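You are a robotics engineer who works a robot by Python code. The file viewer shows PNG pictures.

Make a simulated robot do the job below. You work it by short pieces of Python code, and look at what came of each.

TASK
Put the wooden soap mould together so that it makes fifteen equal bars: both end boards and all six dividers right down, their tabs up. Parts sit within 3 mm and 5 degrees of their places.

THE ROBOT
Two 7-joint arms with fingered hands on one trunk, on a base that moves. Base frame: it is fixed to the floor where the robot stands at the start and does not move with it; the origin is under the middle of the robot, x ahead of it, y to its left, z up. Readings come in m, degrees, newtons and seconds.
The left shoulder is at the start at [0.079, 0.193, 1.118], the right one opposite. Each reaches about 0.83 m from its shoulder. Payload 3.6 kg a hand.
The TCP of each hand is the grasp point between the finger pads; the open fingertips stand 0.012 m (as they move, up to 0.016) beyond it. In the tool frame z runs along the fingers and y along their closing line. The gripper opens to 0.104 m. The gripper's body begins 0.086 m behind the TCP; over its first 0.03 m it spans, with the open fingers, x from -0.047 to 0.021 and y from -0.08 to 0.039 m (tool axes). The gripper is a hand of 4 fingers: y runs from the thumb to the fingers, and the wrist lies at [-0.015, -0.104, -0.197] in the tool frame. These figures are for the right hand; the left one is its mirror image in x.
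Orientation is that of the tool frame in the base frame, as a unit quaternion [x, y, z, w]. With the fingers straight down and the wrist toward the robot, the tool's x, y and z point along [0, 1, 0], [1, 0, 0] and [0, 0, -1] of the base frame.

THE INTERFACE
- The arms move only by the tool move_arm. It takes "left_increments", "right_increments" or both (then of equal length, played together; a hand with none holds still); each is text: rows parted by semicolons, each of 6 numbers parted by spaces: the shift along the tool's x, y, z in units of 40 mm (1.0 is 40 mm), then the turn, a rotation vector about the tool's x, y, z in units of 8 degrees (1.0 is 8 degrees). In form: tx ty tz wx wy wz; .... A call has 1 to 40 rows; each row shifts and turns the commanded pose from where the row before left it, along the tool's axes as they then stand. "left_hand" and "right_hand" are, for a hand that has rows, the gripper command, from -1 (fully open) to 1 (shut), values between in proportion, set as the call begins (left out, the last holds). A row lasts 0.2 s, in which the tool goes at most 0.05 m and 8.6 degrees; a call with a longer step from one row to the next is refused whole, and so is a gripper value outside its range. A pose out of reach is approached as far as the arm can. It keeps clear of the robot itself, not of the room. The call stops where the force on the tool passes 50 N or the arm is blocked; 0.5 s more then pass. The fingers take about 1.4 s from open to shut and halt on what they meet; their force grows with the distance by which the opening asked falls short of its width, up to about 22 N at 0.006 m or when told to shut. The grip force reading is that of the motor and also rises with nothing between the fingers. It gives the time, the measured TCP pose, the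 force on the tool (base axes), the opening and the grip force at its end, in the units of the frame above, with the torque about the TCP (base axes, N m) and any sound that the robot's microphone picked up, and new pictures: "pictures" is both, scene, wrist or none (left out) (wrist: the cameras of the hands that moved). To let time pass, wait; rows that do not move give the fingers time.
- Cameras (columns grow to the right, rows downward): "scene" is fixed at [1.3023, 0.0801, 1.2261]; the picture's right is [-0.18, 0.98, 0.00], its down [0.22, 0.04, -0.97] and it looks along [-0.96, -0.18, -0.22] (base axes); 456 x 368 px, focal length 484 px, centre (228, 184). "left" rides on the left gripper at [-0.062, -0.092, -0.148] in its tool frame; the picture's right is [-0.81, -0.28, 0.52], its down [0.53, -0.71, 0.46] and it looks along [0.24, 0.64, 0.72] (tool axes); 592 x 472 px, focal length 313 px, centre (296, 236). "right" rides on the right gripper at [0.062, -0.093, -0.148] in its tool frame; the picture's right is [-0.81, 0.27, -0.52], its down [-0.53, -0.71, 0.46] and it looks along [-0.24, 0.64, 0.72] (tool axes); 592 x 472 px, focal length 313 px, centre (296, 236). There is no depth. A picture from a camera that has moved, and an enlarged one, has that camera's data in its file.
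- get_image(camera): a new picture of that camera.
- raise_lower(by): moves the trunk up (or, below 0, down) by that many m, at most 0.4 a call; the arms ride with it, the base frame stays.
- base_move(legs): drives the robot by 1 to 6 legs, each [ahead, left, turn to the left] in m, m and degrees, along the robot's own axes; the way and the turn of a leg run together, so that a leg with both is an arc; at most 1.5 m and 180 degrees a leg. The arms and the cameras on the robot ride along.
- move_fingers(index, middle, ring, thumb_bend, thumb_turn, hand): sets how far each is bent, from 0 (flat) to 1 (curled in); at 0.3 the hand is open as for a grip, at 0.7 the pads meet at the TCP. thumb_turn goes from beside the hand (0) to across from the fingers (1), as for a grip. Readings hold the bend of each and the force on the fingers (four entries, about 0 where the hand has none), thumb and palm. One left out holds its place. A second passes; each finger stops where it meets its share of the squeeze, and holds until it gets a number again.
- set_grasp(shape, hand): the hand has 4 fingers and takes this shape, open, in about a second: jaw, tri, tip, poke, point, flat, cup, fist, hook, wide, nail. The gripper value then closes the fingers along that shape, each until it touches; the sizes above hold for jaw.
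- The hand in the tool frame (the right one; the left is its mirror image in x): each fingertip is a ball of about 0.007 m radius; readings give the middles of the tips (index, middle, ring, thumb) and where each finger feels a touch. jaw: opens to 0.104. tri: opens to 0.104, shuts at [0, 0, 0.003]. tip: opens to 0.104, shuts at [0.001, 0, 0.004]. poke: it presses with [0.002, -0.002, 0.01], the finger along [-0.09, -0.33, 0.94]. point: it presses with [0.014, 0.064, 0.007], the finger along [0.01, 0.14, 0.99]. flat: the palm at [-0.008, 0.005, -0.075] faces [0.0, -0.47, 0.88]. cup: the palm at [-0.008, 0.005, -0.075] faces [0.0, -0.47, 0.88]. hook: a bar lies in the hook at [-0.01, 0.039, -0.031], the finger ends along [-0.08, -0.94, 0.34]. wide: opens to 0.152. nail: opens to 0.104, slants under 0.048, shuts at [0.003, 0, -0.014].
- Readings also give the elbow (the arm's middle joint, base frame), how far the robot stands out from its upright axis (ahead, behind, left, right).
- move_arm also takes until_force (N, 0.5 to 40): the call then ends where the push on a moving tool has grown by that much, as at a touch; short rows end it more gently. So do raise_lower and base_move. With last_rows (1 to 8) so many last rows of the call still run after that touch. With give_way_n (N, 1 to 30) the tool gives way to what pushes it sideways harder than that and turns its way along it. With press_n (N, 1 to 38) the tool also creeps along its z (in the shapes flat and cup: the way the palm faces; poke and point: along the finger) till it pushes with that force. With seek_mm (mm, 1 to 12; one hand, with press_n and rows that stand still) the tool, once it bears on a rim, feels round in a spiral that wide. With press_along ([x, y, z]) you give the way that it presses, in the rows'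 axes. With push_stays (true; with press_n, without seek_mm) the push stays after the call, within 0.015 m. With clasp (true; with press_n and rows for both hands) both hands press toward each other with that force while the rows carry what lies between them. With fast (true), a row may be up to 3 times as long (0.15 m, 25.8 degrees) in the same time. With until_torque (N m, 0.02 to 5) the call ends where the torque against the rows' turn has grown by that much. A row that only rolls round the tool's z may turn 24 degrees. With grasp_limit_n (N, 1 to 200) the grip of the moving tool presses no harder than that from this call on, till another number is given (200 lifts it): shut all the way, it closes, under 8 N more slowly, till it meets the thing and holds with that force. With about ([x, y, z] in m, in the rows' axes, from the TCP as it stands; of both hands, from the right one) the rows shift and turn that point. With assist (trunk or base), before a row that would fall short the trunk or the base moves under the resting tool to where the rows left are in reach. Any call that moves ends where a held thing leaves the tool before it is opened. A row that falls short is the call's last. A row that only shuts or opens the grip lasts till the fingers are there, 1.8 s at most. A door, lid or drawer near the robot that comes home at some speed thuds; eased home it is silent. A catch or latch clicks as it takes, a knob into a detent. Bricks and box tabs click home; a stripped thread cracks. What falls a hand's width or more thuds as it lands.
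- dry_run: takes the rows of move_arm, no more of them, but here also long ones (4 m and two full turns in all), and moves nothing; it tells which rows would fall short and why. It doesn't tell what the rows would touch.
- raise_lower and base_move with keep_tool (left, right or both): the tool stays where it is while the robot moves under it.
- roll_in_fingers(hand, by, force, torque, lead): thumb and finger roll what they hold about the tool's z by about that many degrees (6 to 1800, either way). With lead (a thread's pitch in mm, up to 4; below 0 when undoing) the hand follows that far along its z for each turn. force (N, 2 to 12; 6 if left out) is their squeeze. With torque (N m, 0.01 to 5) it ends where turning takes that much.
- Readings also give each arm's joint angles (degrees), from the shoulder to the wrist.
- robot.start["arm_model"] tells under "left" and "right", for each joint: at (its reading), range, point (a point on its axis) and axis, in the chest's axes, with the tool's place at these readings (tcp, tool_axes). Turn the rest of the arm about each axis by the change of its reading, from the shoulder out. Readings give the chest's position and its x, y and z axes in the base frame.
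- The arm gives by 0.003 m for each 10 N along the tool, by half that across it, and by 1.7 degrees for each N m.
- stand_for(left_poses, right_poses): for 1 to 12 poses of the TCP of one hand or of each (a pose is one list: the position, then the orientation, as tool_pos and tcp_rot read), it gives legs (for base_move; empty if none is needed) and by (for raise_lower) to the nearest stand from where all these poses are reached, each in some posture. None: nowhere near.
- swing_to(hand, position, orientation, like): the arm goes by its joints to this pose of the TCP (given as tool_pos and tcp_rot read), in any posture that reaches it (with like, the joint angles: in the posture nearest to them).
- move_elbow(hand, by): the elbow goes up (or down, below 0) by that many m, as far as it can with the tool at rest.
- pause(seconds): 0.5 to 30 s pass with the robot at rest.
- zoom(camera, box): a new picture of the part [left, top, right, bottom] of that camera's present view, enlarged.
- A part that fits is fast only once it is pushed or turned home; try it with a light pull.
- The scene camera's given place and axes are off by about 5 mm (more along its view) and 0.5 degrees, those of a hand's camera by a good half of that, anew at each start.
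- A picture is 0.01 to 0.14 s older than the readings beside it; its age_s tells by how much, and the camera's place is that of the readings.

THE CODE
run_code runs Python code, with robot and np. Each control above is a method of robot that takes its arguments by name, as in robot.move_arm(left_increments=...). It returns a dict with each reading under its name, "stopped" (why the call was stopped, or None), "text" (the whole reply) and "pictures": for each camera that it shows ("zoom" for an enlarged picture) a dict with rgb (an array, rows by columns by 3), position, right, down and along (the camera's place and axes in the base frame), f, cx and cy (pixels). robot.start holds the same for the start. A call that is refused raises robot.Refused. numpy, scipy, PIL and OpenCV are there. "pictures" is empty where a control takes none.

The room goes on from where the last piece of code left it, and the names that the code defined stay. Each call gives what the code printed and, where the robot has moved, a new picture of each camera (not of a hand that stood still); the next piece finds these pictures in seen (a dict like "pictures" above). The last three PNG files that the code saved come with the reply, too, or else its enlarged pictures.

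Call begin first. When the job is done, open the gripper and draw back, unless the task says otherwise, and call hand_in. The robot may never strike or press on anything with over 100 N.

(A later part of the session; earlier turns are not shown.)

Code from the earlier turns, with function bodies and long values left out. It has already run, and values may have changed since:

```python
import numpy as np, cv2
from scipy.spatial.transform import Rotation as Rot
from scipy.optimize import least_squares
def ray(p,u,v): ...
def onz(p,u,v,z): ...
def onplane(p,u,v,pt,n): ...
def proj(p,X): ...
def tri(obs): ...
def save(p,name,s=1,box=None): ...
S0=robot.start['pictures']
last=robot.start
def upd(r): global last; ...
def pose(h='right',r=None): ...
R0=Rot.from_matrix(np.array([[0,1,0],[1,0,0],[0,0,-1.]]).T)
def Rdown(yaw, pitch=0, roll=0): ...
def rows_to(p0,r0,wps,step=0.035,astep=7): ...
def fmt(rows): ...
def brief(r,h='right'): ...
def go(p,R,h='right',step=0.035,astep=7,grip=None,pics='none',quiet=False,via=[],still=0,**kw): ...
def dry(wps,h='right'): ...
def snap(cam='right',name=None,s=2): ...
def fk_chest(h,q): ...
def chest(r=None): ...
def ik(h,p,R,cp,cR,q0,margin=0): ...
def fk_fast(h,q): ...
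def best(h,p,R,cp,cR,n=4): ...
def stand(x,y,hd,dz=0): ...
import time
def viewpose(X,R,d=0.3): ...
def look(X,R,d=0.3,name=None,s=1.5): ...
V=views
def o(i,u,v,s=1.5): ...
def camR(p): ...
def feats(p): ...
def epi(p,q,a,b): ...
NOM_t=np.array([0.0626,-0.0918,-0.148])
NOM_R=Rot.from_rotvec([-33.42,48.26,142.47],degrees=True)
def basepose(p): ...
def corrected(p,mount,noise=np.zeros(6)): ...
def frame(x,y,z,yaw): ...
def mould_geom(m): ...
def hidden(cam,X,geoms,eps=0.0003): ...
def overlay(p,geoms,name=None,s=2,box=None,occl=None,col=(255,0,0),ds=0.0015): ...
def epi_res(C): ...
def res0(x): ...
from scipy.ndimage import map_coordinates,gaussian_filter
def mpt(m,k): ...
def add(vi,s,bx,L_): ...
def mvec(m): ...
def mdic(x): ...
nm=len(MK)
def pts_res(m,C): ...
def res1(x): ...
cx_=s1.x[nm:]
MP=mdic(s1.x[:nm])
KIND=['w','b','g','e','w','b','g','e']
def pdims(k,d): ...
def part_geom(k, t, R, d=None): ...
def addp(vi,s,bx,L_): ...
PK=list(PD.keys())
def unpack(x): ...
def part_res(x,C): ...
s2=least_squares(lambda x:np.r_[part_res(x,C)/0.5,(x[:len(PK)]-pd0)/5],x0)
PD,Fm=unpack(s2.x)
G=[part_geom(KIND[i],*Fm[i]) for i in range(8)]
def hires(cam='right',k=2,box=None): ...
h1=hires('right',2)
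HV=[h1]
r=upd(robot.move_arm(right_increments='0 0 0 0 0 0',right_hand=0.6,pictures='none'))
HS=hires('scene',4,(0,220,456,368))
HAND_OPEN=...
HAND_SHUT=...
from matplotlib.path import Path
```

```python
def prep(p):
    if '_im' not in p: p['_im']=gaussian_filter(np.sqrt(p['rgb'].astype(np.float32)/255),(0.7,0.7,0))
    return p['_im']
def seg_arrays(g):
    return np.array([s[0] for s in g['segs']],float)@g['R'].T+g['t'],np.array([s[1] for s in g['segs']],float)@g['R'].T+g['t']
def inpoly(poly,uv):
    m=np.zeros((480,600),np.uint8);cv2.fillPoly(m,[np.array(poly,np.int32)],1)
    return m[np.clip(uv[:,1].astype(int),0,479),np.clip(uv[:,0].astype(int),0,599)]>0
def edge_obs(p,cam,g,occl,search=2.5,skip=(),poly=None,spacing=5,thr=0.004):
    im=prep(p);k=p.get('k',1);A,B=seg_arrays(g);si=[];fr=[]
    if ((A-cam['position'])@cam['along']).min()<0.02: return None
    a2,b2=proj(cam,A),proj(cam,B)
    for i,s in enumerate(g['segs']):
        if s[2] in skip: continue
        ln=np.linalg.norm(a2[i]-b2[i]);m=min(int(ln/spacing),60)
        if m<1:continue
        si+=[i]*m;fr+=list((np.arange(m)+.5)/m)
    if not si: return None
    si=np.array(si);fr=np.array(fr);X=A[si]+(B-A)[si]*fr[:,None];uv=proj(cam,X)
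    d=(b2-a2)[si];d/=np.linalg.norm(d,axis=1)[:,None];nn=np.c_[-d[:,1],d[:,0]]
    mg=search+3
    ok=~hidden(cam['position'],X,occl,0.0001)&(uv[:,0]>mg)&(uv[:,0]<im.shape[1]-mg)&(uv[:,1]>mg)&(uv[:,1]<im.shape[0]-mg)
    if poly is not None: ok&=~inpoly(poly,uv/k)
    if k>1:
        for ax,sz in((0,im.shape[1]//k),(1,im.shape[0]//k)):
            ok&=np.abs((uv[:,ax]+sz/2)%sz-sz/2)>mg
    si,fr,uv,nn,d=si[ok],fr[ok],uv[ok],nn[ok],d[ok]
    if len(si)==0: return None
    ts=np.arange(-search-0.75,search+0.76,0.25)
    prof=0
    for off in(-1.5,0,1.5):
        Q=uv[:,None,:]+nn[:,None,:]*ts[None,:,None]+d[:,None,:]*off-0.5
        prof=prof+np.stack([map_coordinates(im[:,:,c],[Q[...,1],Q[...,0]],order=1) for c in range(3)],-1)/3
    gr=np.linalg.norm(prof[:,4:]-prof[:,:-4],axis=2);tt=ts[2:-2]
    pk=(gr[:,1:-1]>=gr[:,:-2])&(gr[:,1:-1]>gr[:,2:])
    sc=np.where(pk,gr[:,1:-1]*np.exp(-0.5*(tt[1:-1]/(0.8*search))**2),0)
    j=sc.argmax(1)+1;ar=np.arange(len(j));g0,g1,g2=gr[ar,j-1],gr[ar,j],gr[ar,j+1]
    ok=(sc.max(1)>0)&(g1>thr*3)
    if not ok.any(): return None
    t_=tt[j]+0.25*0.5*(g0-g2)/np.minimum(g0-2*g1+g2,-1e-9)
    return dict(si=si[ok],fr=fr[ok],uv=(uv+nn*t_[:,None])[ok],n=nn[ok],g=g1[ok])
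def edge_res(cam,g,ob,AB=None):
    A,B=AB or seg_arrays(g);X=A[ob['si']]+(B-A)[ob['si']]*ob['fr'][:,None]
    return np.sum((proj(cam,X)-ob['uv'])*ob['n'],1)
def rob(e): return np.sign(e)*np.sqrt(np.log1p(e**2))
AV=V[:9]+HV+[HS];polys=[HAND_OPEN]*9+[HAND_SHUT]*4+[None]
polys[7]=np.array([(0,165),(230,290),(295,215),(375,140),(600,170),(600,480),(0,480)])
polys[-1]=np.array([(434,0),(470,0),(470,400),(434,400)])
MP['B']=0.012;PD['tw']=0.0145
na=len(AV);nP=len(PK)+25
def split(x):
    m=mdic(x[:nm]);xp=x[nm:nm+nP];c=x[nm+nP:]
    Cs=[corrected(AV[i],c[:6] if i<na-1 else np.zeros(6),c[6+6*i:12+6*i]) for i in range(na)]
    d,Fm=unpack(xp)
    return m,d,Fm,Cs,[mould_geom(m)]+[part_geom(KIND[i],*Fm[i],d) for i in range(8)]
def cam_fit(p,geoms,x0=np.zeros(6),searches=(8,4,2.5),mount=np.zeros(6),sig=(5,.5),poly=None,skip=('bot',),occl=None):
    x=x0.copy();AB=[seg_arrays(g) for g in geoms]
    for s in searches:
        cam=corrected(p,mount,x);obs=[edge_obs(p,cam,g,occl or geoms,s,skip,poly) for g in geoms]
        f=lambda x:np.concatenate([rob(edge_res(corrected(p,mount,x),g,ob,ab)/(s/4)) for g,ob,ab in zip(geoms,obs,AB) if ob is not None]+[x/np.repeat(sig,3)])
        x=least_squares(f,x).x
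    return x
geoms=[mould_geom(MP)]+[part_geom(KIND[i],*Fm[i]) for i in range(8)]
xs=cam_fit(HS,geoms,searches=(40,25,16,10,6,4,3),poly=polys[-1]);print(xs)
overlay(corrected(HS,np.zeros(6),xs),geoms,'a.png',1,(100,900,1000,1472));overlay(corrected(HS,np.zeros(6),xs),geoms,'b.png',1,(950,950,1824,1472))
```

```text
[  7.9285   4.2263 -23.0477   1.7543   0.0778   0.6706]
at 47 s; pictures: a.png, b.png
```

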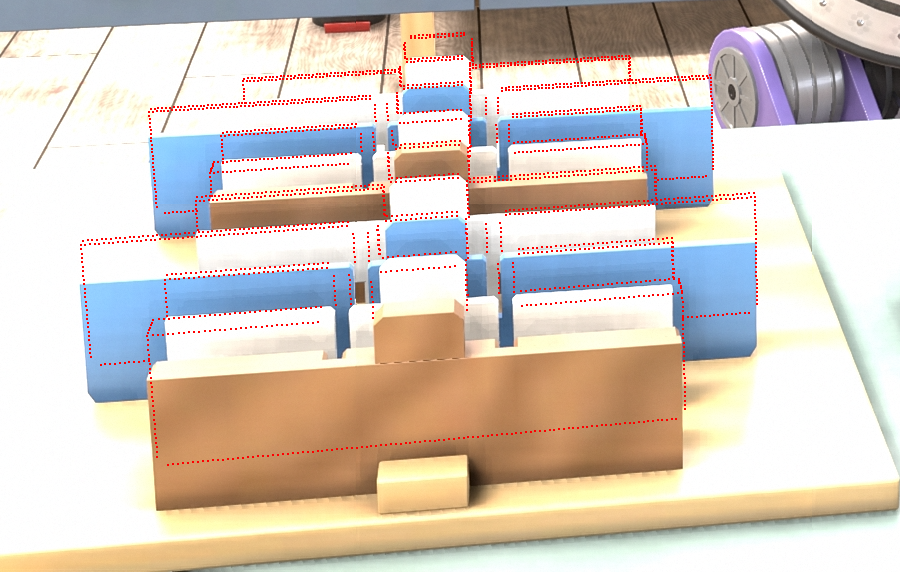

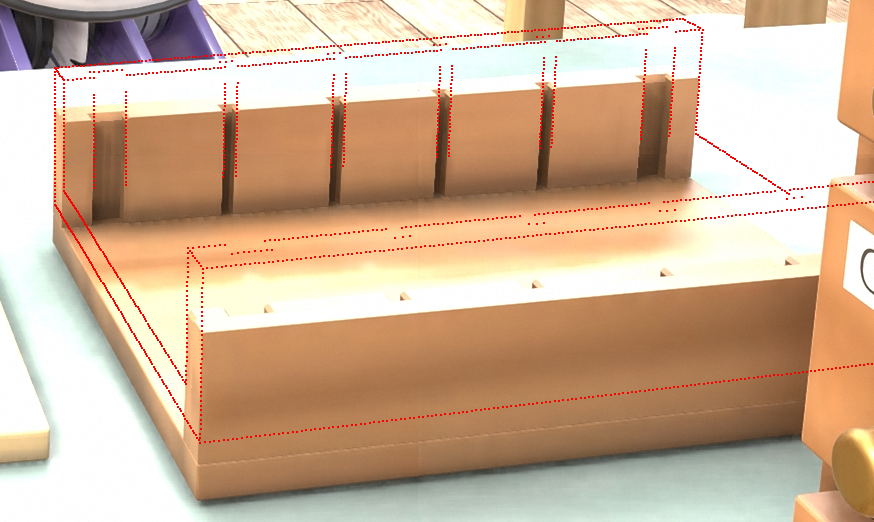

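```python
gm=mould_geom(MP)
SP=[(gm['t']+gm['R']@mpt(MP,k),(u+950.5,v+950.5)) for k,(u,v) in [(('c',-1,-1,0,0),(64,113)),(('c',-1,-1,0,1),(63,227)),(('c',-1,1,0,0),(697,77)),(('c',-1,1,0,1),(691,178)),(('c',1,-1,1,0),(202,333)),(('c',1,-1,1,1),(199,463))]]
for (i,sy),(u,v) in [((7,-1),(150,379)),((7,1),(682,343)),((5,-1),(81,282)),((5,1),(755,240)),((1,-1),(150,137)),((1,1),(712,106))]:
    l,ht,h=pdims(KIND[i],PD);SP.append((Fm[i][0]+Fm[i][1]@[ht,sy*l,0],(u+100.5,v+900.5)))
f=lambda x:np.concatenate([proj(corrected(HS,np.zeros(6),x),X)-uv for X,uv in SP])
xs=least_squares(f,np.zeros(6)).x;print(xs,f(xs))
PD['h']=0.0445;PD['he']=0.0445
xp=s2.x.copy();xp[:len(PK)]=[PD[k]*1000 for k in PK]
c0=np.r_[cx_,np.zeros(24),xs]
for i in range(9,13):
    c0[6+6*i:12+6*i]=cam_fit(AV[i],geoms,searches=(8,5,3),mount=cx_[:6],sig=(1,.15),poly=polys[i]);print(c0[6+6*i:12+6*i])
X=np.r_[mvec(MP),xp,c0];Xp=X.copy()
sigc=np.r_[[2.5]*3,[.3]*3,np.tile([.45,.45,.45,.07,.07,.07],na-1),[10,10,10,1,1,1]]
t0=time.time()
for it,srch in enumerate((3,2.5)):
    m,d,Fm_,Cs,gs=split(X)
    EO=[(i,j,edge_obs(AV[i],Cs[i],gs[j],gs,srch*(1.5 if i==na-1 else 1),('bot',) if (j==0 or i<na-1) else (),polys[i],spacing=6)) for i in range(na) for j in range(9)]
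    EO=[e for e in EO if e[2] is not None]
    def resA(x):
        m,d,Fm_,Cs,gs=split(x);AB=[seg_arrays(g) for g in gs]
        out=[rob(edge_res(Cs[i],gs[j],ob,AB[j])/0.6)*0.5 for i,j,ob in EO]
        return np.concatenate(out+[rob(epi_res(Cs)),x[nm+nP:]/sigc,(x[:nm+len(PK)]-Xp[:nm+len(PK)])/2])
    sA=least_squares(resA,X,max_nfev=8);X=sA.x
    print(time.time()-t0,sA.cost,len(sA.fun))
MP,PD,Fm,Cs,gs=split(X);MOUNT=X[nm+nP:nm+nP+6];XS=X[-6:]
print({k:round(v,4) for k,v in MP.items()});print({k:round(v,4) for k,v in PD.items()});print(X[nm+len(PK)]);print(X[nm+len(PK)+1:nm+nP].reshape(8,3));print(X[nm+nP:].reshape(-1,6))
print(np.sqrt(np.diag(np.linalg.inv(sA.jac.T@sA.jac)))[[0,1,2,3]+list(range(nm+nP,nm+nP+6))])
overlay(Cs[-1],gs,'a.png',1,(100,900,1000,1472));overlay(Cs[-1],gs,'b.png',1.5,(950,950,1824,1472));overlay(Cs[10],gs,'c.png',1.5,(0,0,760,720))
```

```text
[ 2.8822 -2.7075  5.7988  0.6825  0.3465 -0.3253] [-0.3913  6.0261 -1.4765  1.2088  2.483  -2.4911 -0.9876 -0.8289  0.3465 -3.7608 -1.5467  2.014  -0.107   2.027   1.2601  0.2407  1.5081 -1.8372  0.3763
 -0.8747 -0.623  -2.7648 -1.094   1.0518]
[-1.1646  0.0262 -0.953  -0.1243  0.1711 -0.1048]
[-1.8504 -2.2795 -0.0968  0.2767  0.0055  0.1705]
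[ 0.0344  1.5348 -1.1703  0.2684  0.0153  0.0284]
[ 0.9228 -2.5954 -0.1183  0.0504 -0.1516  0.1578]
11.948789596557617 724.8950083367724 9427
27.83996820449829 601.7635416606591 9249
{'x': 0.616, 'y': 0.1507, 'z': 0.9403, 'yaw': 21.578, 'L': 0.1376, 'W': 0.0789, 'T': 0.0151, 'H': 0.0451, 'B': 0.012, 'pitch': 0.0459, 'e': 0.1188, 'gw': 0.0047, 'ew': 0.0128, 'gd': 0.0067, 'ch': 0.0006}
{'ls': 0.0832, 'll': 0.1169, 'le': 0.0827, 't': 0.0044, 'te': 0.0121, 'h': 0.0449, 'he': 0.0446, 'tw': 0.014, 'th': 0.016, 'sy': 0.0269, 'pitch': 0.0459, 'sw': 0.0048}
892.66001256028
[[ 536.123  -224.081    19.614 ]
 [ 569.1386 -212.3293   19.6175]
 [ 601.9778 -200.6037   19.54  ]
 [ 635.0186 -188.948    19.5854]
 [ 667.9866 -177.1741   19.618 ]
 [ 701.0116 -165.3807   19.6453]
 [ 733.8332 -153.691    19.5602]
 [ 766.7623 -142.0106   19.6176]]
[[-3.1602  0.2994  2.1477  0.0202 -0.1746 -0.3862]
 [-0.0072  0.081  -0.3478 -0.0092 -0.0525  0.0158]
 [ 0.1068  0.1646  0.2863  0.0611 -0.0071 -0.0235]
 [-0.0985  0.1342  0.2025  0.0428  0.0114  0.0242]
 [ 0.3814  0.1129  0.016  -0.0009  0.0141 -0.064 ]
 [ 0.1241 -0.2659  0.5563 -0.028   0.0189  0.0173]
 [-0.4147  0.3447 -0.4834 -0.0292 -0.0332 -0.0061]
 [-0.1709 -0.0941 -0.3485 -0.0045  0.0091  0.0701]
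 [ 0.1126  0.0596  0.0044 -0.0027  0.0067  0.0031]
 [-0.3255 -0.3037  0.1606  0.0114  0.1045 -0.0294]
 [ 0.1603 -0.1878 -0.1316 -0.0404 -0.0342 -0.0264]
 [-0.0841 -0.2296  0.3137  0.0141  0.0389  0.0233]
 [ 0.0315  0.3016  0.2858  0.0153 -0.0939  0.0074]
 [ 0.2032 -0.1192 -0.3481 -0.0287  0.0079 -0.033 ]
 [ 1.0622 -0.5142  2.0951  0.7324  0.1904 -0.3721]]
[0.2695 0.276  0.6582 0.0486 0.4248 0.3746 0.5293 0.0378 0.0362 0.0417]
at 47 s; pictures: a.png, b.png, c.png
```

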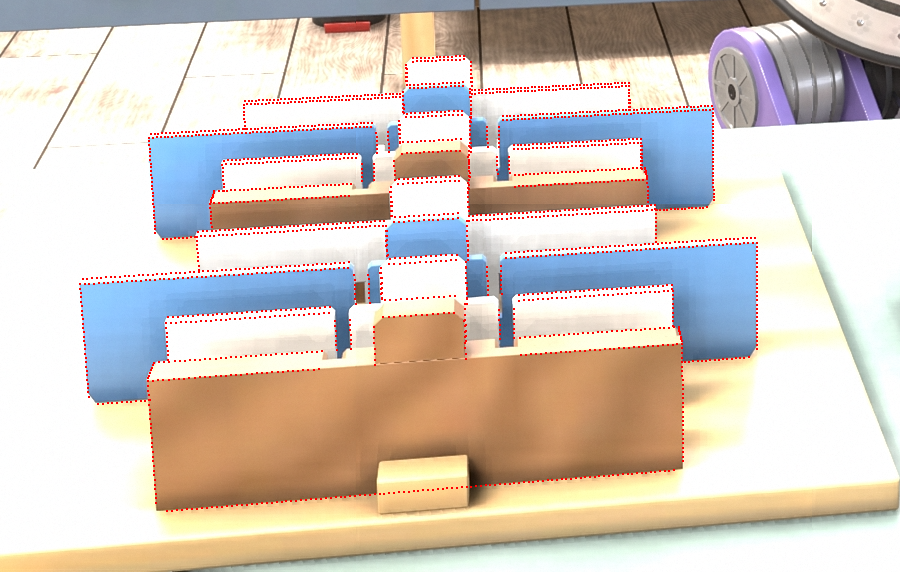

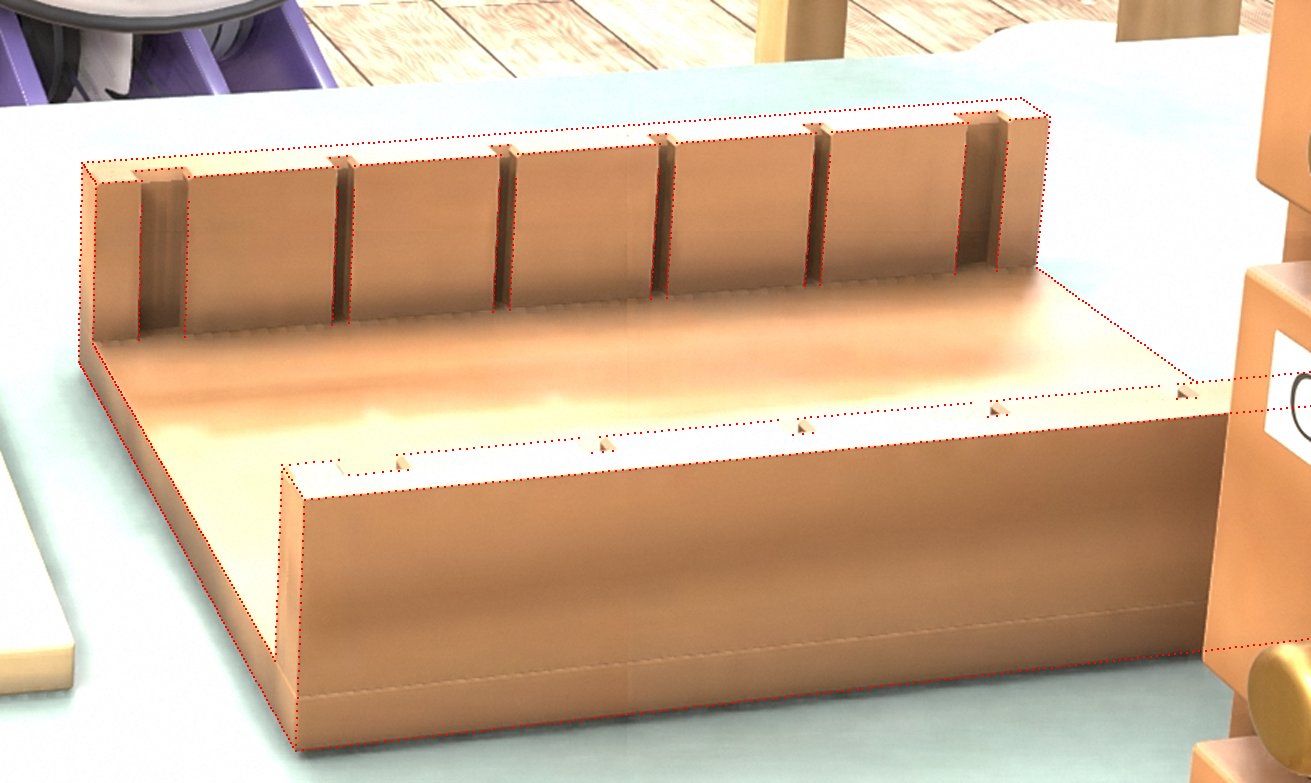

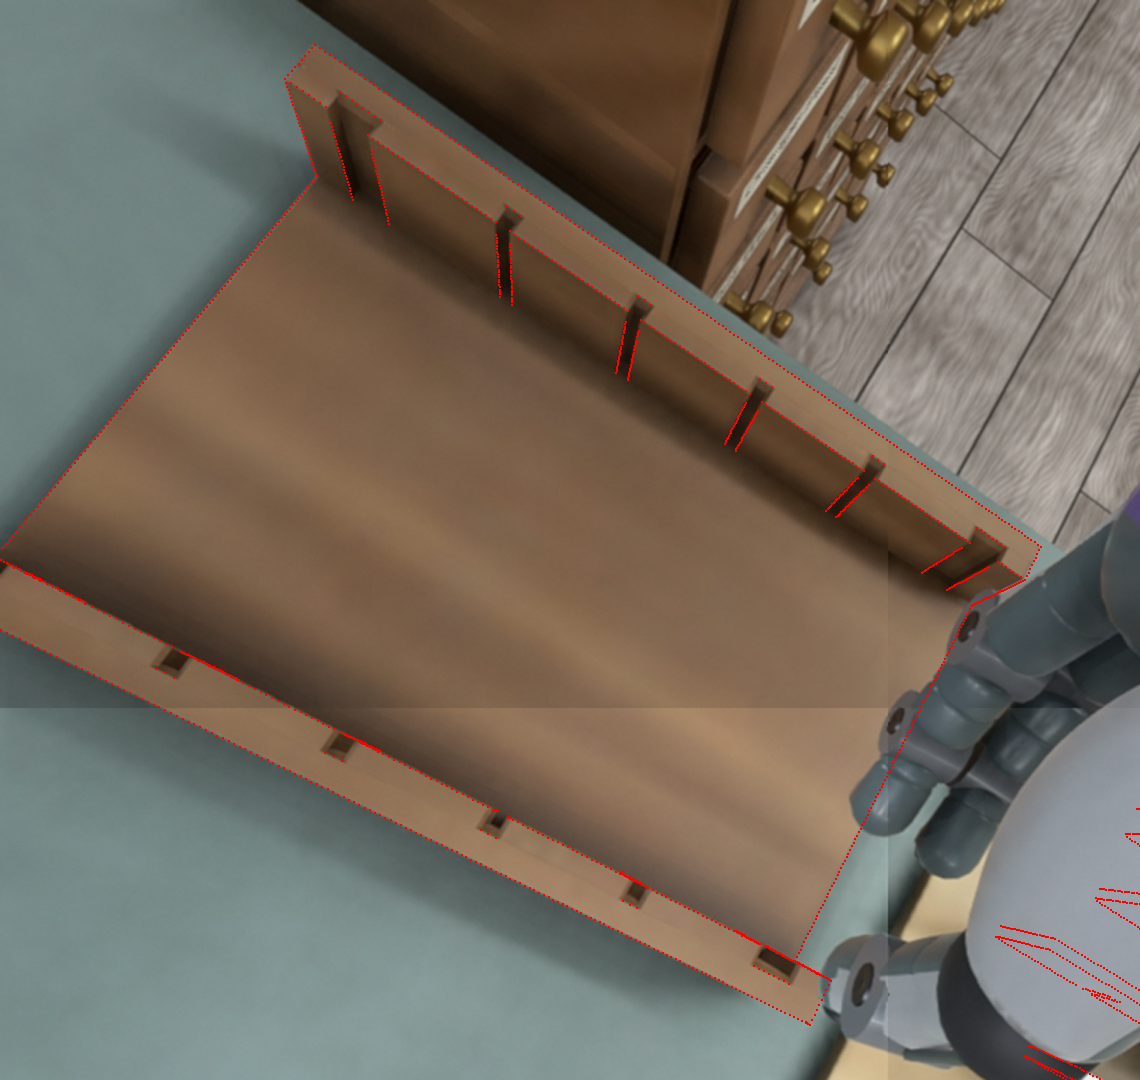

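```python
CAM_t=NOM_t+NOM_R.apply(MOUNT[:3]*1e-3);CAM_R=NOM_R*Rot.from_rotvec(MOUNT[3:],degrees=True)
def tcp_of(cam):
    R=Rot.from_matrix(camR(cam))*CAM_R.inv();return cam['position']-R.apply(CAM_t),R
def cam_at(p,t,R):
    q=dict(p);M_=(R*CAM_R).as_matrix();q.update(position=t+R.apply(CAM_t),right=M_[:,0],down=M_[:,1],along=M_[:,2]);return q
RACK={i:part_geom(KIND[i],*Fm[i]) for i in range(8)};PLACED={};GM=mould_geom(MP)
def statics(): return [GM]+list(RACK.values())+list(PLACED.values())
def ypr(R): return np.round((R*R0.inv()).as_euler('ZYX',degrees=True),2)
def locate(geoms=None,extra=[],p=None,searches=(7,4,2.5)):
    p=p or hires('right',2);geoms=geoms or statics()
    x=cam_fit(p,geoms,searches=searches,mount=MOUNT,sig=(0.6,.1),poly=HAND_SHUT,occl=statics()+extra)
    cam=corrected(p,MOUNT,x);t,R=tcp_of(cam)
    print('located',t,ypr(R),'shift',np.round(x,2))
    return p,cam,t,R
def rel(t0,R0_,t1,R1,step=0.035,astep=7,still=2,grip=None,pics='none',quiet=False,**kw):
    rows=rows_to(t0,R0_,[(t1,R1)],step,astep)+[[0]*6]*still
    k={'right_increments':fmt(rows),'pictures':pics}
    if grip is not None:k['right_hand']=grip
    r=upd(robot.move_arm(**k,**kw))
    if not quiet: brief(r);print('   mean F',r.get('right_mean force'))
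    return r
def grasp_pose(i,dz=0.010):
    g=RACK[i];yaw=np.degrees(np.arctan2(g['R'][1,0],g['R'][0,0]))
    return g['t']+g['R']@[0,0.0003,dz],Rdown(yaw)
def mould_pt(X_,Y_,Z_): return GM['t']+GM['R']@[X_,Y_,Z_]
up=lambda z:np.array([0,0,z])
gp,gR=grasp_pose(7);my=MP['yaw']
dry([(gp+up(.06),gR),(gp,gR),(gp+up(.08),gR),(mould_pt(0,-0.1,0.09),Rdown(60)),(mould_pt(0,MP['e'],0.08),Rdown(my+90)),(mould_pt(0,MP['e'],0.01),Rdown(my+90))])
dry([(gp+up(.06),gR),(gp,gR),(gp+up(.08),gR),(mould_pt(0,-MP['e'],0.08),Rdown(my)),(mould_pt(0,-MP['e'],0.08),Rdown(my-90)),(mould_pt(0,-MP['e'],0.01),Rdown(my-90))])
go(gp+up(.06),gR,grip=0.64)
go(gp+up(.03),gR,still=2);print(last['right_joint angles'],last['right_fingertips'])
p,cam,t,R=locate();print(gp)
overlay(cam,statics(),'a.png',1)
```

```text
every row is in reach
right fingertips at the last pose, as now bent (base frame): [[0.56, 0.273, 0.946], [0.576, 0.279, 0.946], [0.6, 0.262, 1.005], [0.581, 0.242, 0.947]]
every row is in reach
right fingertips at the last pose, as now bent (base frame): [[0.674, 0.026, 0.947], [0.658, 0.019, 0.947], [0.635, 0.036, 1.006], [0.654, 0.056, 0.948]]
t 48.6 right p [ 0.7687 -0.1465  1.0078] ypr [19.38  0.32  0.05] F [0.0, 0.3, -0.9] M [0.0, 0.0, -0.01] w 0.0173 g 0.0 stop None
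t 49.4 right p [ 0.7644 -0.1393  0.9774] ypr [19.38 -0.23 -0.12] F [-0.1, 0.8, 0.8] M [-0.01, 0.02, 0.0] w 0.0173 g 0.0 stop None
[-17.3, 83.2, 65.3, 81.5, 76.1, -68.6, 10.8] [[0.0083, 0.0152, 0.0035], [-0.0094, 0.0156, 0.004], [-0.0248, -0.007, -0.0554], [0.0003, -0.0174, 0.0036]]
located [ 0.7638 -0.139   0.9774] [19.33 -0.11 -0.07] shift [-0.19  0.59 -0.38 -0.11 -0.03 -0.  ]
[ 0.7667 -0.1417  0.9472]
at 49 s; pictures: scene, right, a.png
```

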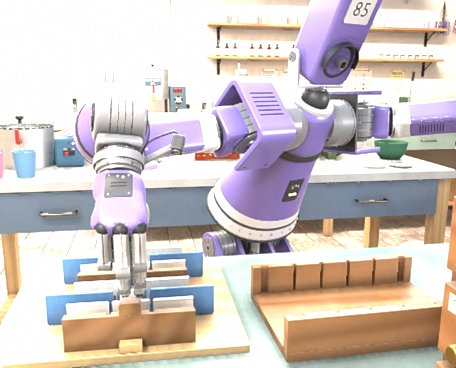

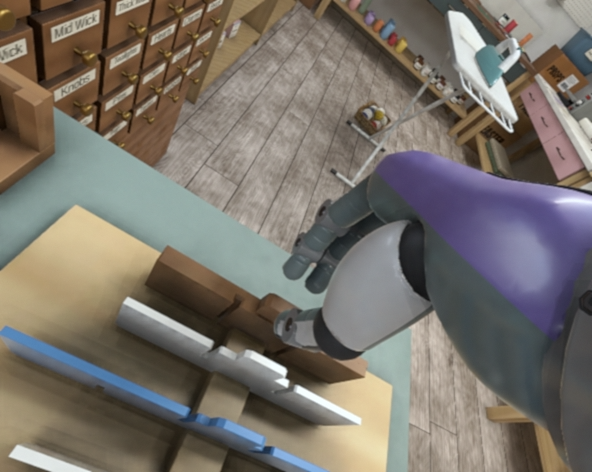

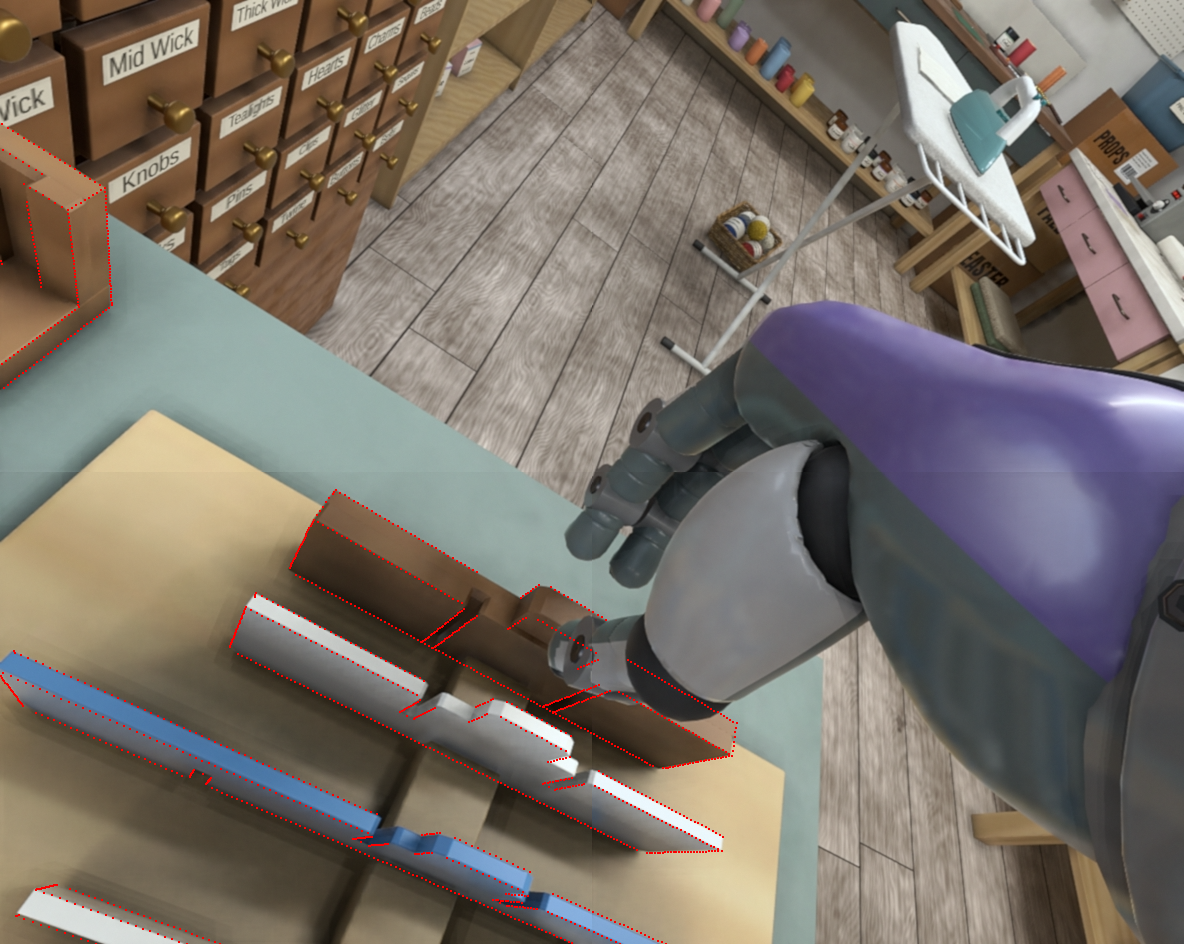

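```python
rel(t,R,gp+up(.022),gR,still=3)
p,cam,t,R=locate();print('err mm',gR.inv().apply(t-gp)*1000)
rel(t,R,gp,gR,step=0.005,still=3,until_force=3)
print(last['right_finger forces'])
p,cam,t,R=locate();print('err mm',gR.inv().apply(t-gp)*1000)
overlay(cam,statics(),'a.png',2,(300,400,800,800))
SC=corrected(HS,np.zeros(6),XS)
def szoom(X,w=60,name='s.png',geoms=None,s=2):
    u,v=proj(SC,X)/4;h_=w*368/456
    u=np.clip(u,w/2,456-w/2);v=np.clip(v,h_/2,368-h_/2)
    z=robot.zoom(camera='scene',box=[int(u-w/2),int(v-h_/2),int(u+w/2),int(v+h_/2)])['pictures']['zoom']
    z=corrected(z,np.zeros(6),XS)
    if name: overlay(z,geoms or [],name,s)
    return z
szoom(gp,90,'b.png')
```

```text
t 50.3 right p [ 0.7688 -0.1419  0.9689] ypr [19.79 -0.23 -0.12] F [-0.4, -0.4, -0.6] M [0.0, 0.03, 0.01] w 0.0173 g 0.0 stop None
   mean F [-0.03, -0.28, -0.16]
located [ 0.7672 -0.1411  0.9689] [19.79 -0.11 -0.14] shift [-0.28  0.46 -0.23 -0.13 -0.02 -0.04]
err mm [  0.3772   0.6673 -21.7162]
t 52.1 right p [ 0.7688 -0.1421  0.9475] ypr [19.79 -0.23 -0.12] F [0.0, -0.4, 0.6] M [0.0, -0.01, -0.05] w 0.0173 g 0.0 stop None
   mean F [0.24, -0.04, 0.29]
[0.0, 0.1, 0.0, 0.0, 0.0, 0.1]
located [ 0.7675 -0.1416  0.9476] [19.78 -0.1  -0.14] shift [ 0.    0.61  0.05 -0.14 -0.02 -0.03]
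err mm [-0.1759  0.8071 -0.3357]
at 52 s; pictures: scene, right, a.png, b.png
```

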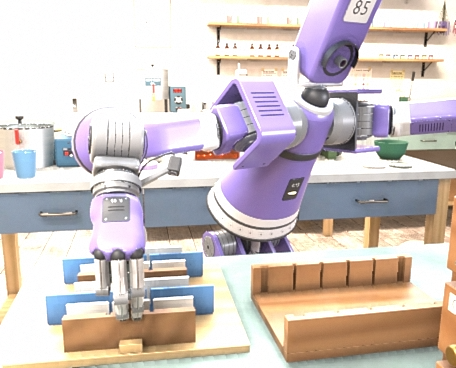

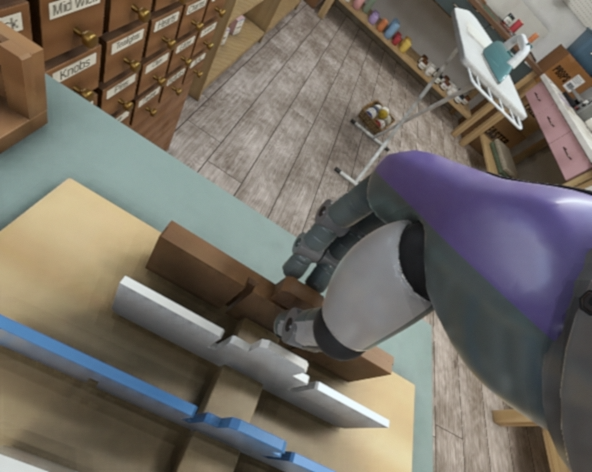

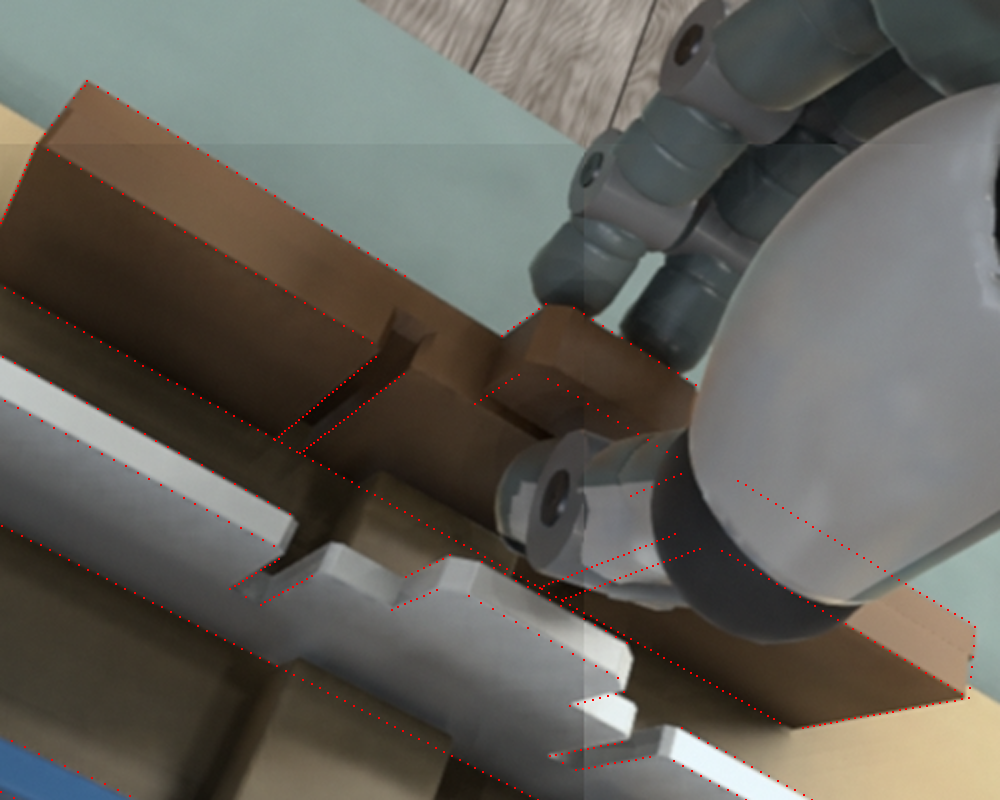

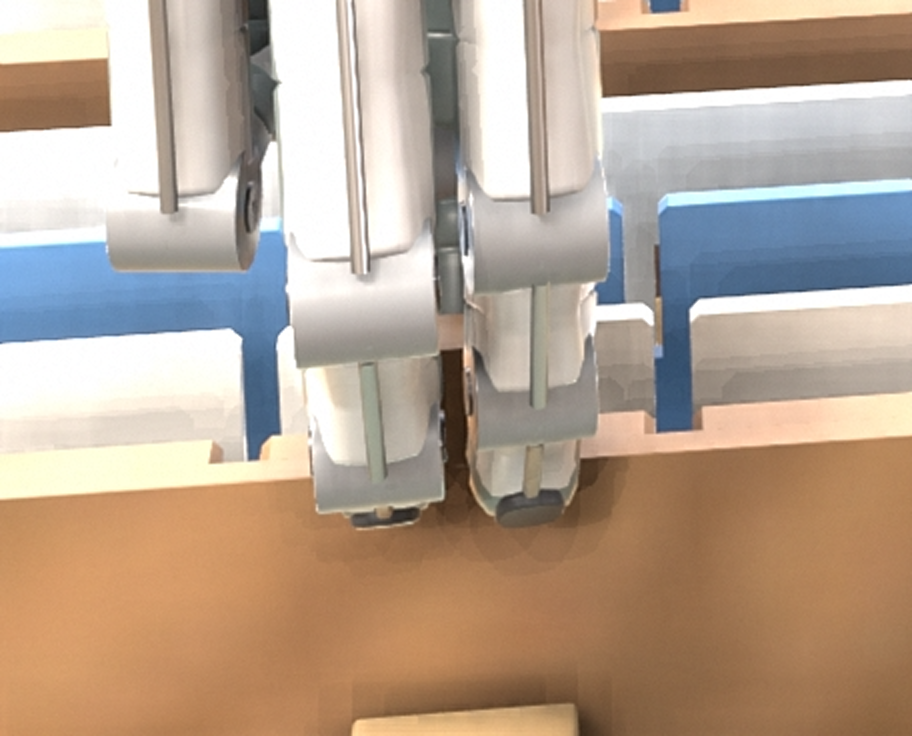

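```python
Z='0 0 0 0 0 0'
def fing(r=None):
    r=r or last
    print('   tips',r['right_fingertips'],'ff',r['right_finger forces'],{k:v for k,v in r.items() if 'touch' in k or 'sound' in k})
r=upd(robot.move_arm(right_increments=';'.join([Z]*4),right_hand=1,pictures='none'));brief(r);fing();print(r.get('right_mean force'))
def fit_part(p,cam,g,searches=(7,4,2.5),extra_views=[],sig=(2,2,2,3,3,3),occl=None):
    # refine the pose of part g (world) in one or more pictures
    x=np.zeros(6);vs=[(p,cam,HAND_SHUT)]+list(extra_views)
    def mk(x):
        q=dict(g);q['t']=g['t']+g['R']@(x[:3]*1e-3);q['R']=g['R']@Rot.from_rotvec(x[3:],degrees=True).as_matrix();return q
    oc=[o_ for o_ in (occl if occl is not None else statics()) if o_ is not g]
    for s in searches:
        q=mk(x);obs=[edge_obs(pp,cc,q,oc+[q],s,(),pl,spacing=3) for pp,cc,pl in vs]
        f=lambda x:np.concatenate([0.6*rob(edge_res(v[1],mk(x),ob)/(s/4)) for v,ob in zip(vs,obs) if ob is not None]+[x/np.array(sig)])
        so=least_squares(f,x);x=so.x
    e=np.concatenate([edge_res(v[1],mk(x),ob) for v,ob in zip(vs,obs) if ob is not None])
    print('  part fit',np.round(x,2),'n',len(e),'med',np.round(np.median(np.abs(e)),2),'sd',np.round(np.sqrt(np.diag(np.linalg.inv(so.jac.T@so.jac))),2))
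    return mk(x)
def to_hand(g,t,R): return R.inv().apply(g['t']-t),R.inv()*Rot.from_matrix(g['R'])
def in_world(k,ih,t,R): return part_geom(k,t+R.apply(ih[0]),(R*ih[1]).as_matrix())
IHN=R0.inv()  # nominal part orientation in the hand
def show_ih(ih): print('  in hand mm',np.round(ih[0]*1000,2),'rot(tool xyz)',np.round((ih[1]*IHN.inv()).as_rotvec(degrees=True),2))
g7=RACK.pop(7);KH='e'
p,cam,t,R=locate(extra=[g7]);g7=fit_part(p,cam,g7);IH=to_hand(g7,t,R);show_ih(IH)
rel(t,R,t+up(.02),R,step=0.005,still=2,until_force=8);fing()
rel(t,R,t+up(.05),R,step=0.012,still=3)
p,cam,t,R=locate(extra=[in_world(KH,IH,*pose())]);gh=fit_part(p,cam,in_world(KH,IH,t,R));IH=to_hand(gh,t,R);show_ih(IH)
overlay(cam,[gh],'a.png',2,(280,400,800,850))
szoom(gh['t'],170,'b.png',[gh])
```

```text
t 53.9 right p [ 0.7689 -0.1421  0.9474] ypr [19.79 -0.35  0.1 ] F [0.7, -0.7, -0.2] M [0.05, 0.0, 0.01] w 0.0042 g 21.8 stop None
   tips [[0.0052, 0.0099, 0.0051], [-0.0088, 0.0096, 0.0031], [-0.0251, -0.0053, -0.0634], [-0.0007, -0.009, 0.0033]] ff [11.8, 9.4, 0.0, 0.0, 21.0, 0.0] {'right_touch': [[0.0056, 0.0062, 0.0042], [-0.0098, 0.0056, 0.0027], None, [-0.0011, -0.0041, 0.0027]]}
[0.29, -0.09, 0.05]
located [ 0.7675 -0.1417  0.9476] [19.78 -0.24 -0.07] shift [-0.27  0.64 -0.02 -0.11  0.07 -0.05]
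  part fit [ 0.93 -0.95  0.06 -0.18  1.55 -0.53] n 293 med 0.27 sd [0.09 0.05 0.16 0.1  0.11 0.06]
  in hand mm [-0.98  0.05 10.29] rot(tool xyz) [ 1.79 -0.1   0.68]
t 55.5 right p [ 0.7679 -0.1418  0.969 ] ypr [19.79 -0.35  0.1 ] F [0.6, 0.0, -0.9] M [0.05, 0.01, 0.06] w 0.0042 g 22.0 stop None
   mean F [0.14, -0.09, -0.63]
   tips [[0.0067, 0.01, 0.0038], [-0.0088, 0.0096, 0.0031], [-0.0248, -0.0052, -0.0653], [-0.0007, -0.009, 0.0033]] ff [12.2, 9.7, 0.0, 0.0, 22.0, 0.0] {'right_touch': [[0.0064, 0.0054, 0.0041], [-0.0092, 0.0055, 0.0025], None, [-0.0007, -0.004, 0.0031]]}
t 57.4 right p [ 0.7678 -0.1431  1.0207] ypr [19.79 -0.23 -0.12] F [0.5, -0.2, -0.2] M [0.01, -0.02, 0.02] w 0.0 g 18.3 stop stopped in row 8 (right hand): the held thing left the tool; the commanded pose is now the measured one
   mean F [-0.13, -0.01, 0.36]
located [ 0.7675 -0.1425  1.0204] [19.89 -0.23 -0.1 ] shift [-0.63  0.48  0.13  0.02 -0.   -0.07]
  part fit [ 0.01 -0.54  0.74 -0.59  3.58 -0.09] n 74 med 0.4 sd [0.23 0.19 0.32 0.31 0.29 0.14]
  in hand mm [-1.52  0.07  9.55] rot(tool xyz) [ 5.37 -0.67  0.77]
at 59 s; pictures: scene, right, a.png, b.png
```

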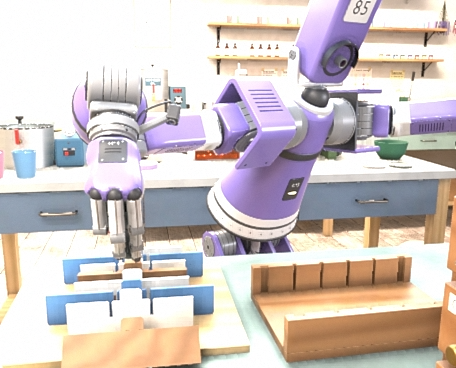

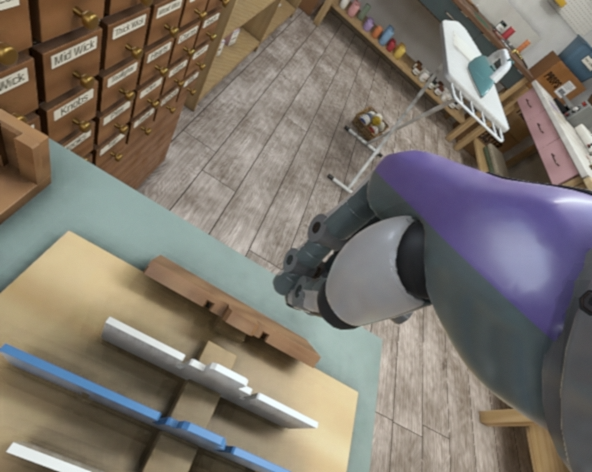

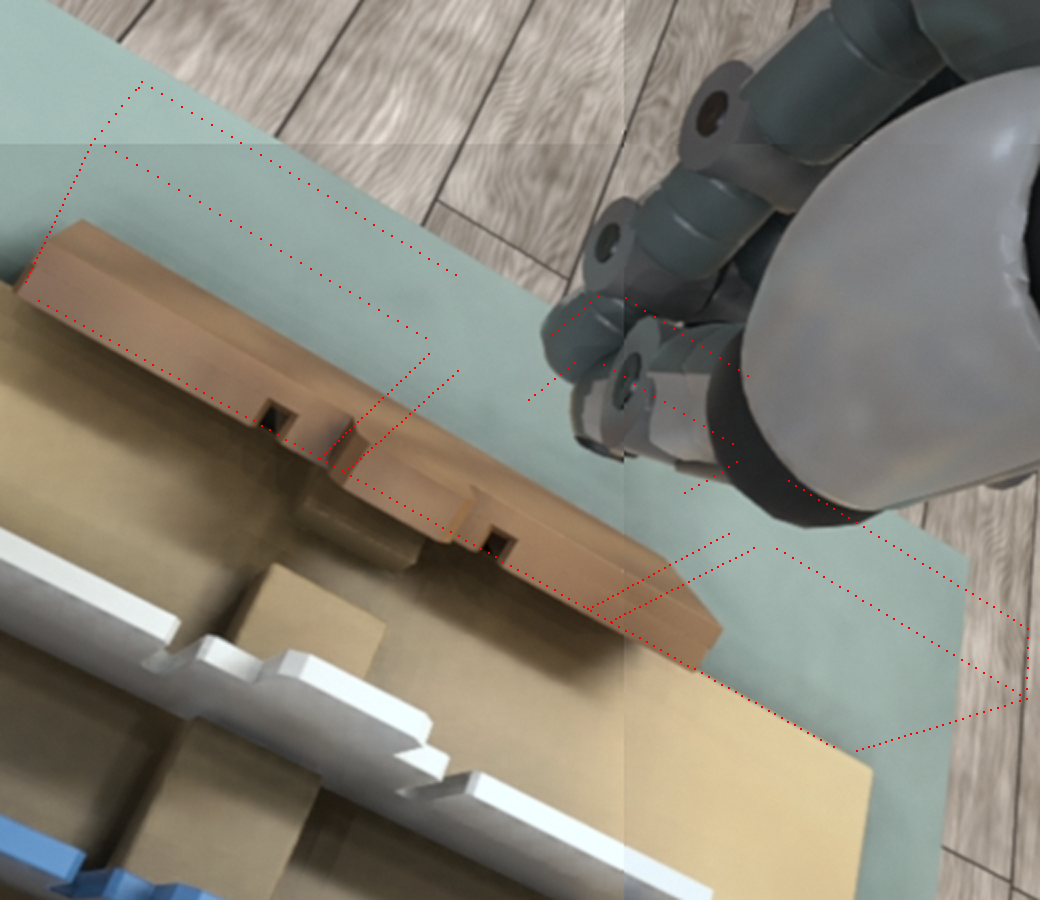

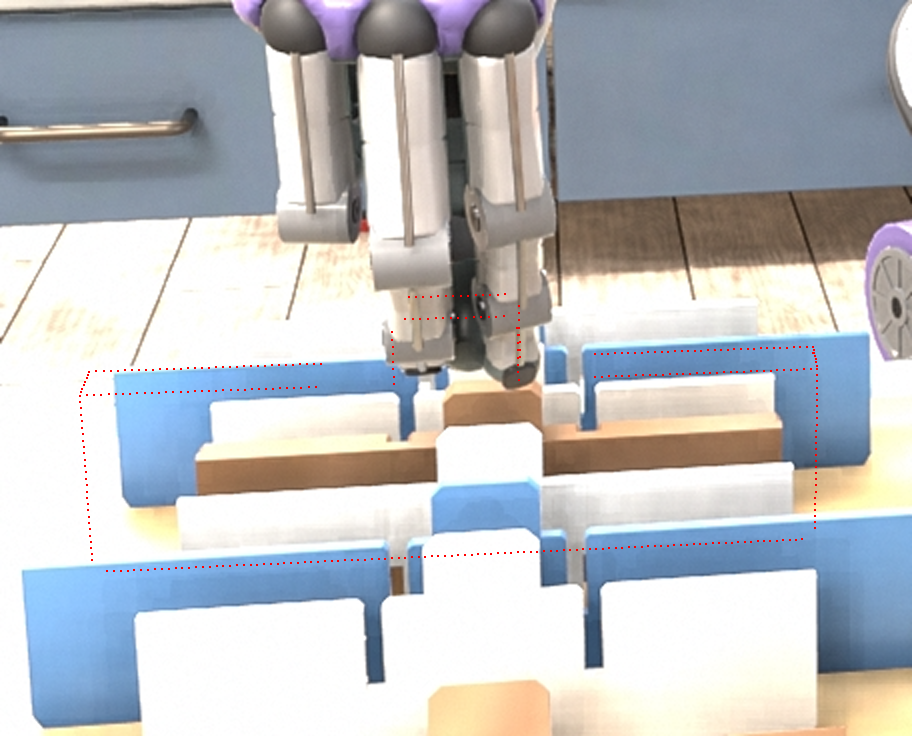

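```python
print(last['text'])
szoom(Fm[7][0]+up(-0.03),170,'b.png',[],2)
overlay(cam,statics(),'a.png',1)
p_a,cam_a=p,cam
r=go([0.80,-0.20,1.03],Rdown(50),grip=0.6,still=3);print(last['right_joint angles'])
p_b,cam_b,t,R=locate()
overlay(cam_b,statics(),'c.png',1)
```

```text
clock: 57.4
left_tool_pos: [0.2249, 0.5011, 1.161]
left_tcp_rot: [0.382, 0.924, 0.001, 0.0]
left_force: [0.9, 0.4, 0.5]
left_mean force: [-0.38, 0.42, -0.18]
left_moment: [0.01, 0.0, 0.0]
left_width: 0.1041
left_gripper_force: 0.1
left_shape: jaw
left_bend: [0.3, 0.3, 0.3, 0.3, 0.97]
left_finger forces: [0.0, 0.0, 0.0, 0.0, 0.0, 0.0]
left_fingertips: [[-0.0063, 0.0579, 0.0028], [0.0112, 0.0591, 0.0037], [0.0279, 0.0601, 0.0004], [0.0004, -0.0591, 0.0023]]
left_joint angles: [123.1, 43.3, -44.1, 106.5, 69.8, -114.7, 48.5]
left_elbow: [-0.0481, 0.5028, 1.1509]
right_tool_pos: [0.7678, -0.1431, 1.0207]
right_tcp_rot: [0.575, 0.818, 0.001, 0.002]
right_force: [0.5, -0.2, -0.2]
right_mean force: [-0.13, -0.01, 0.36]
right_moment: [0.01, -0.02, 0.02]
right_width: 0.0
right_gripper_force: 18.3
right_shape: tri
right_bend: [0.69, 0.71, 0.95, 0.7, 1.0]
right_finger forces: [0.0, 0.1, 0.0, 0.0, 0.0, 0.1]
right_fingertips: [[0.0089, 0.0054, 0.0049], [-0.0089, 0.0044, 0.0041], [-0.0256, -0.0071, -0.0567], [0.0007, -0.0035, 0.0025]]
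right_joint angles: [-15.0, 86.1, 68.4, 77.7, 77.1, -73.9, 7.8]
right_elbow: [0.4185, -0.2966, 1.1194]
right joints allow a turn about the tool's z of: [120.0, -50.0]
trunk travel left (down, up): [-0.355, 0.181]
robot x, y, heading: [0.0014, 0.0014, 44.8]
stands out: [0.589, 0.272, 0.471, 0.699]
chest position: [0.0431, 0.0435, 1.1328]
chest axes: [[0.6035, 0.6044, -0.5201], [-0.7077, 0.7065, 0.0], [0.3675, 0.3681, 0.8541]]
stopped in row 8 (right hand): the held thing left the tool; the commanded pose is now the measured one
t 60.6 right p [ 0.8002 -0.1983  1.0288] ypr [50.23 -0.04 -0.11] F [0.0, -0.7, 0.0] M [-0.01, 0.02, -0.02] w 0.02 g 0.2 stop None
[-25.0, 105.7, 65.2, 23.1, 117.5, -81.0, -58.0]
located [ 0.8    -0.1981  1.0291] [50.11 -0.01  0.01] shift [ 0.36  0.24 -0.31 -0.04 -0.08  0.06]
at 61 s; pictures: scene, right, b.png, a.png, c.png
```

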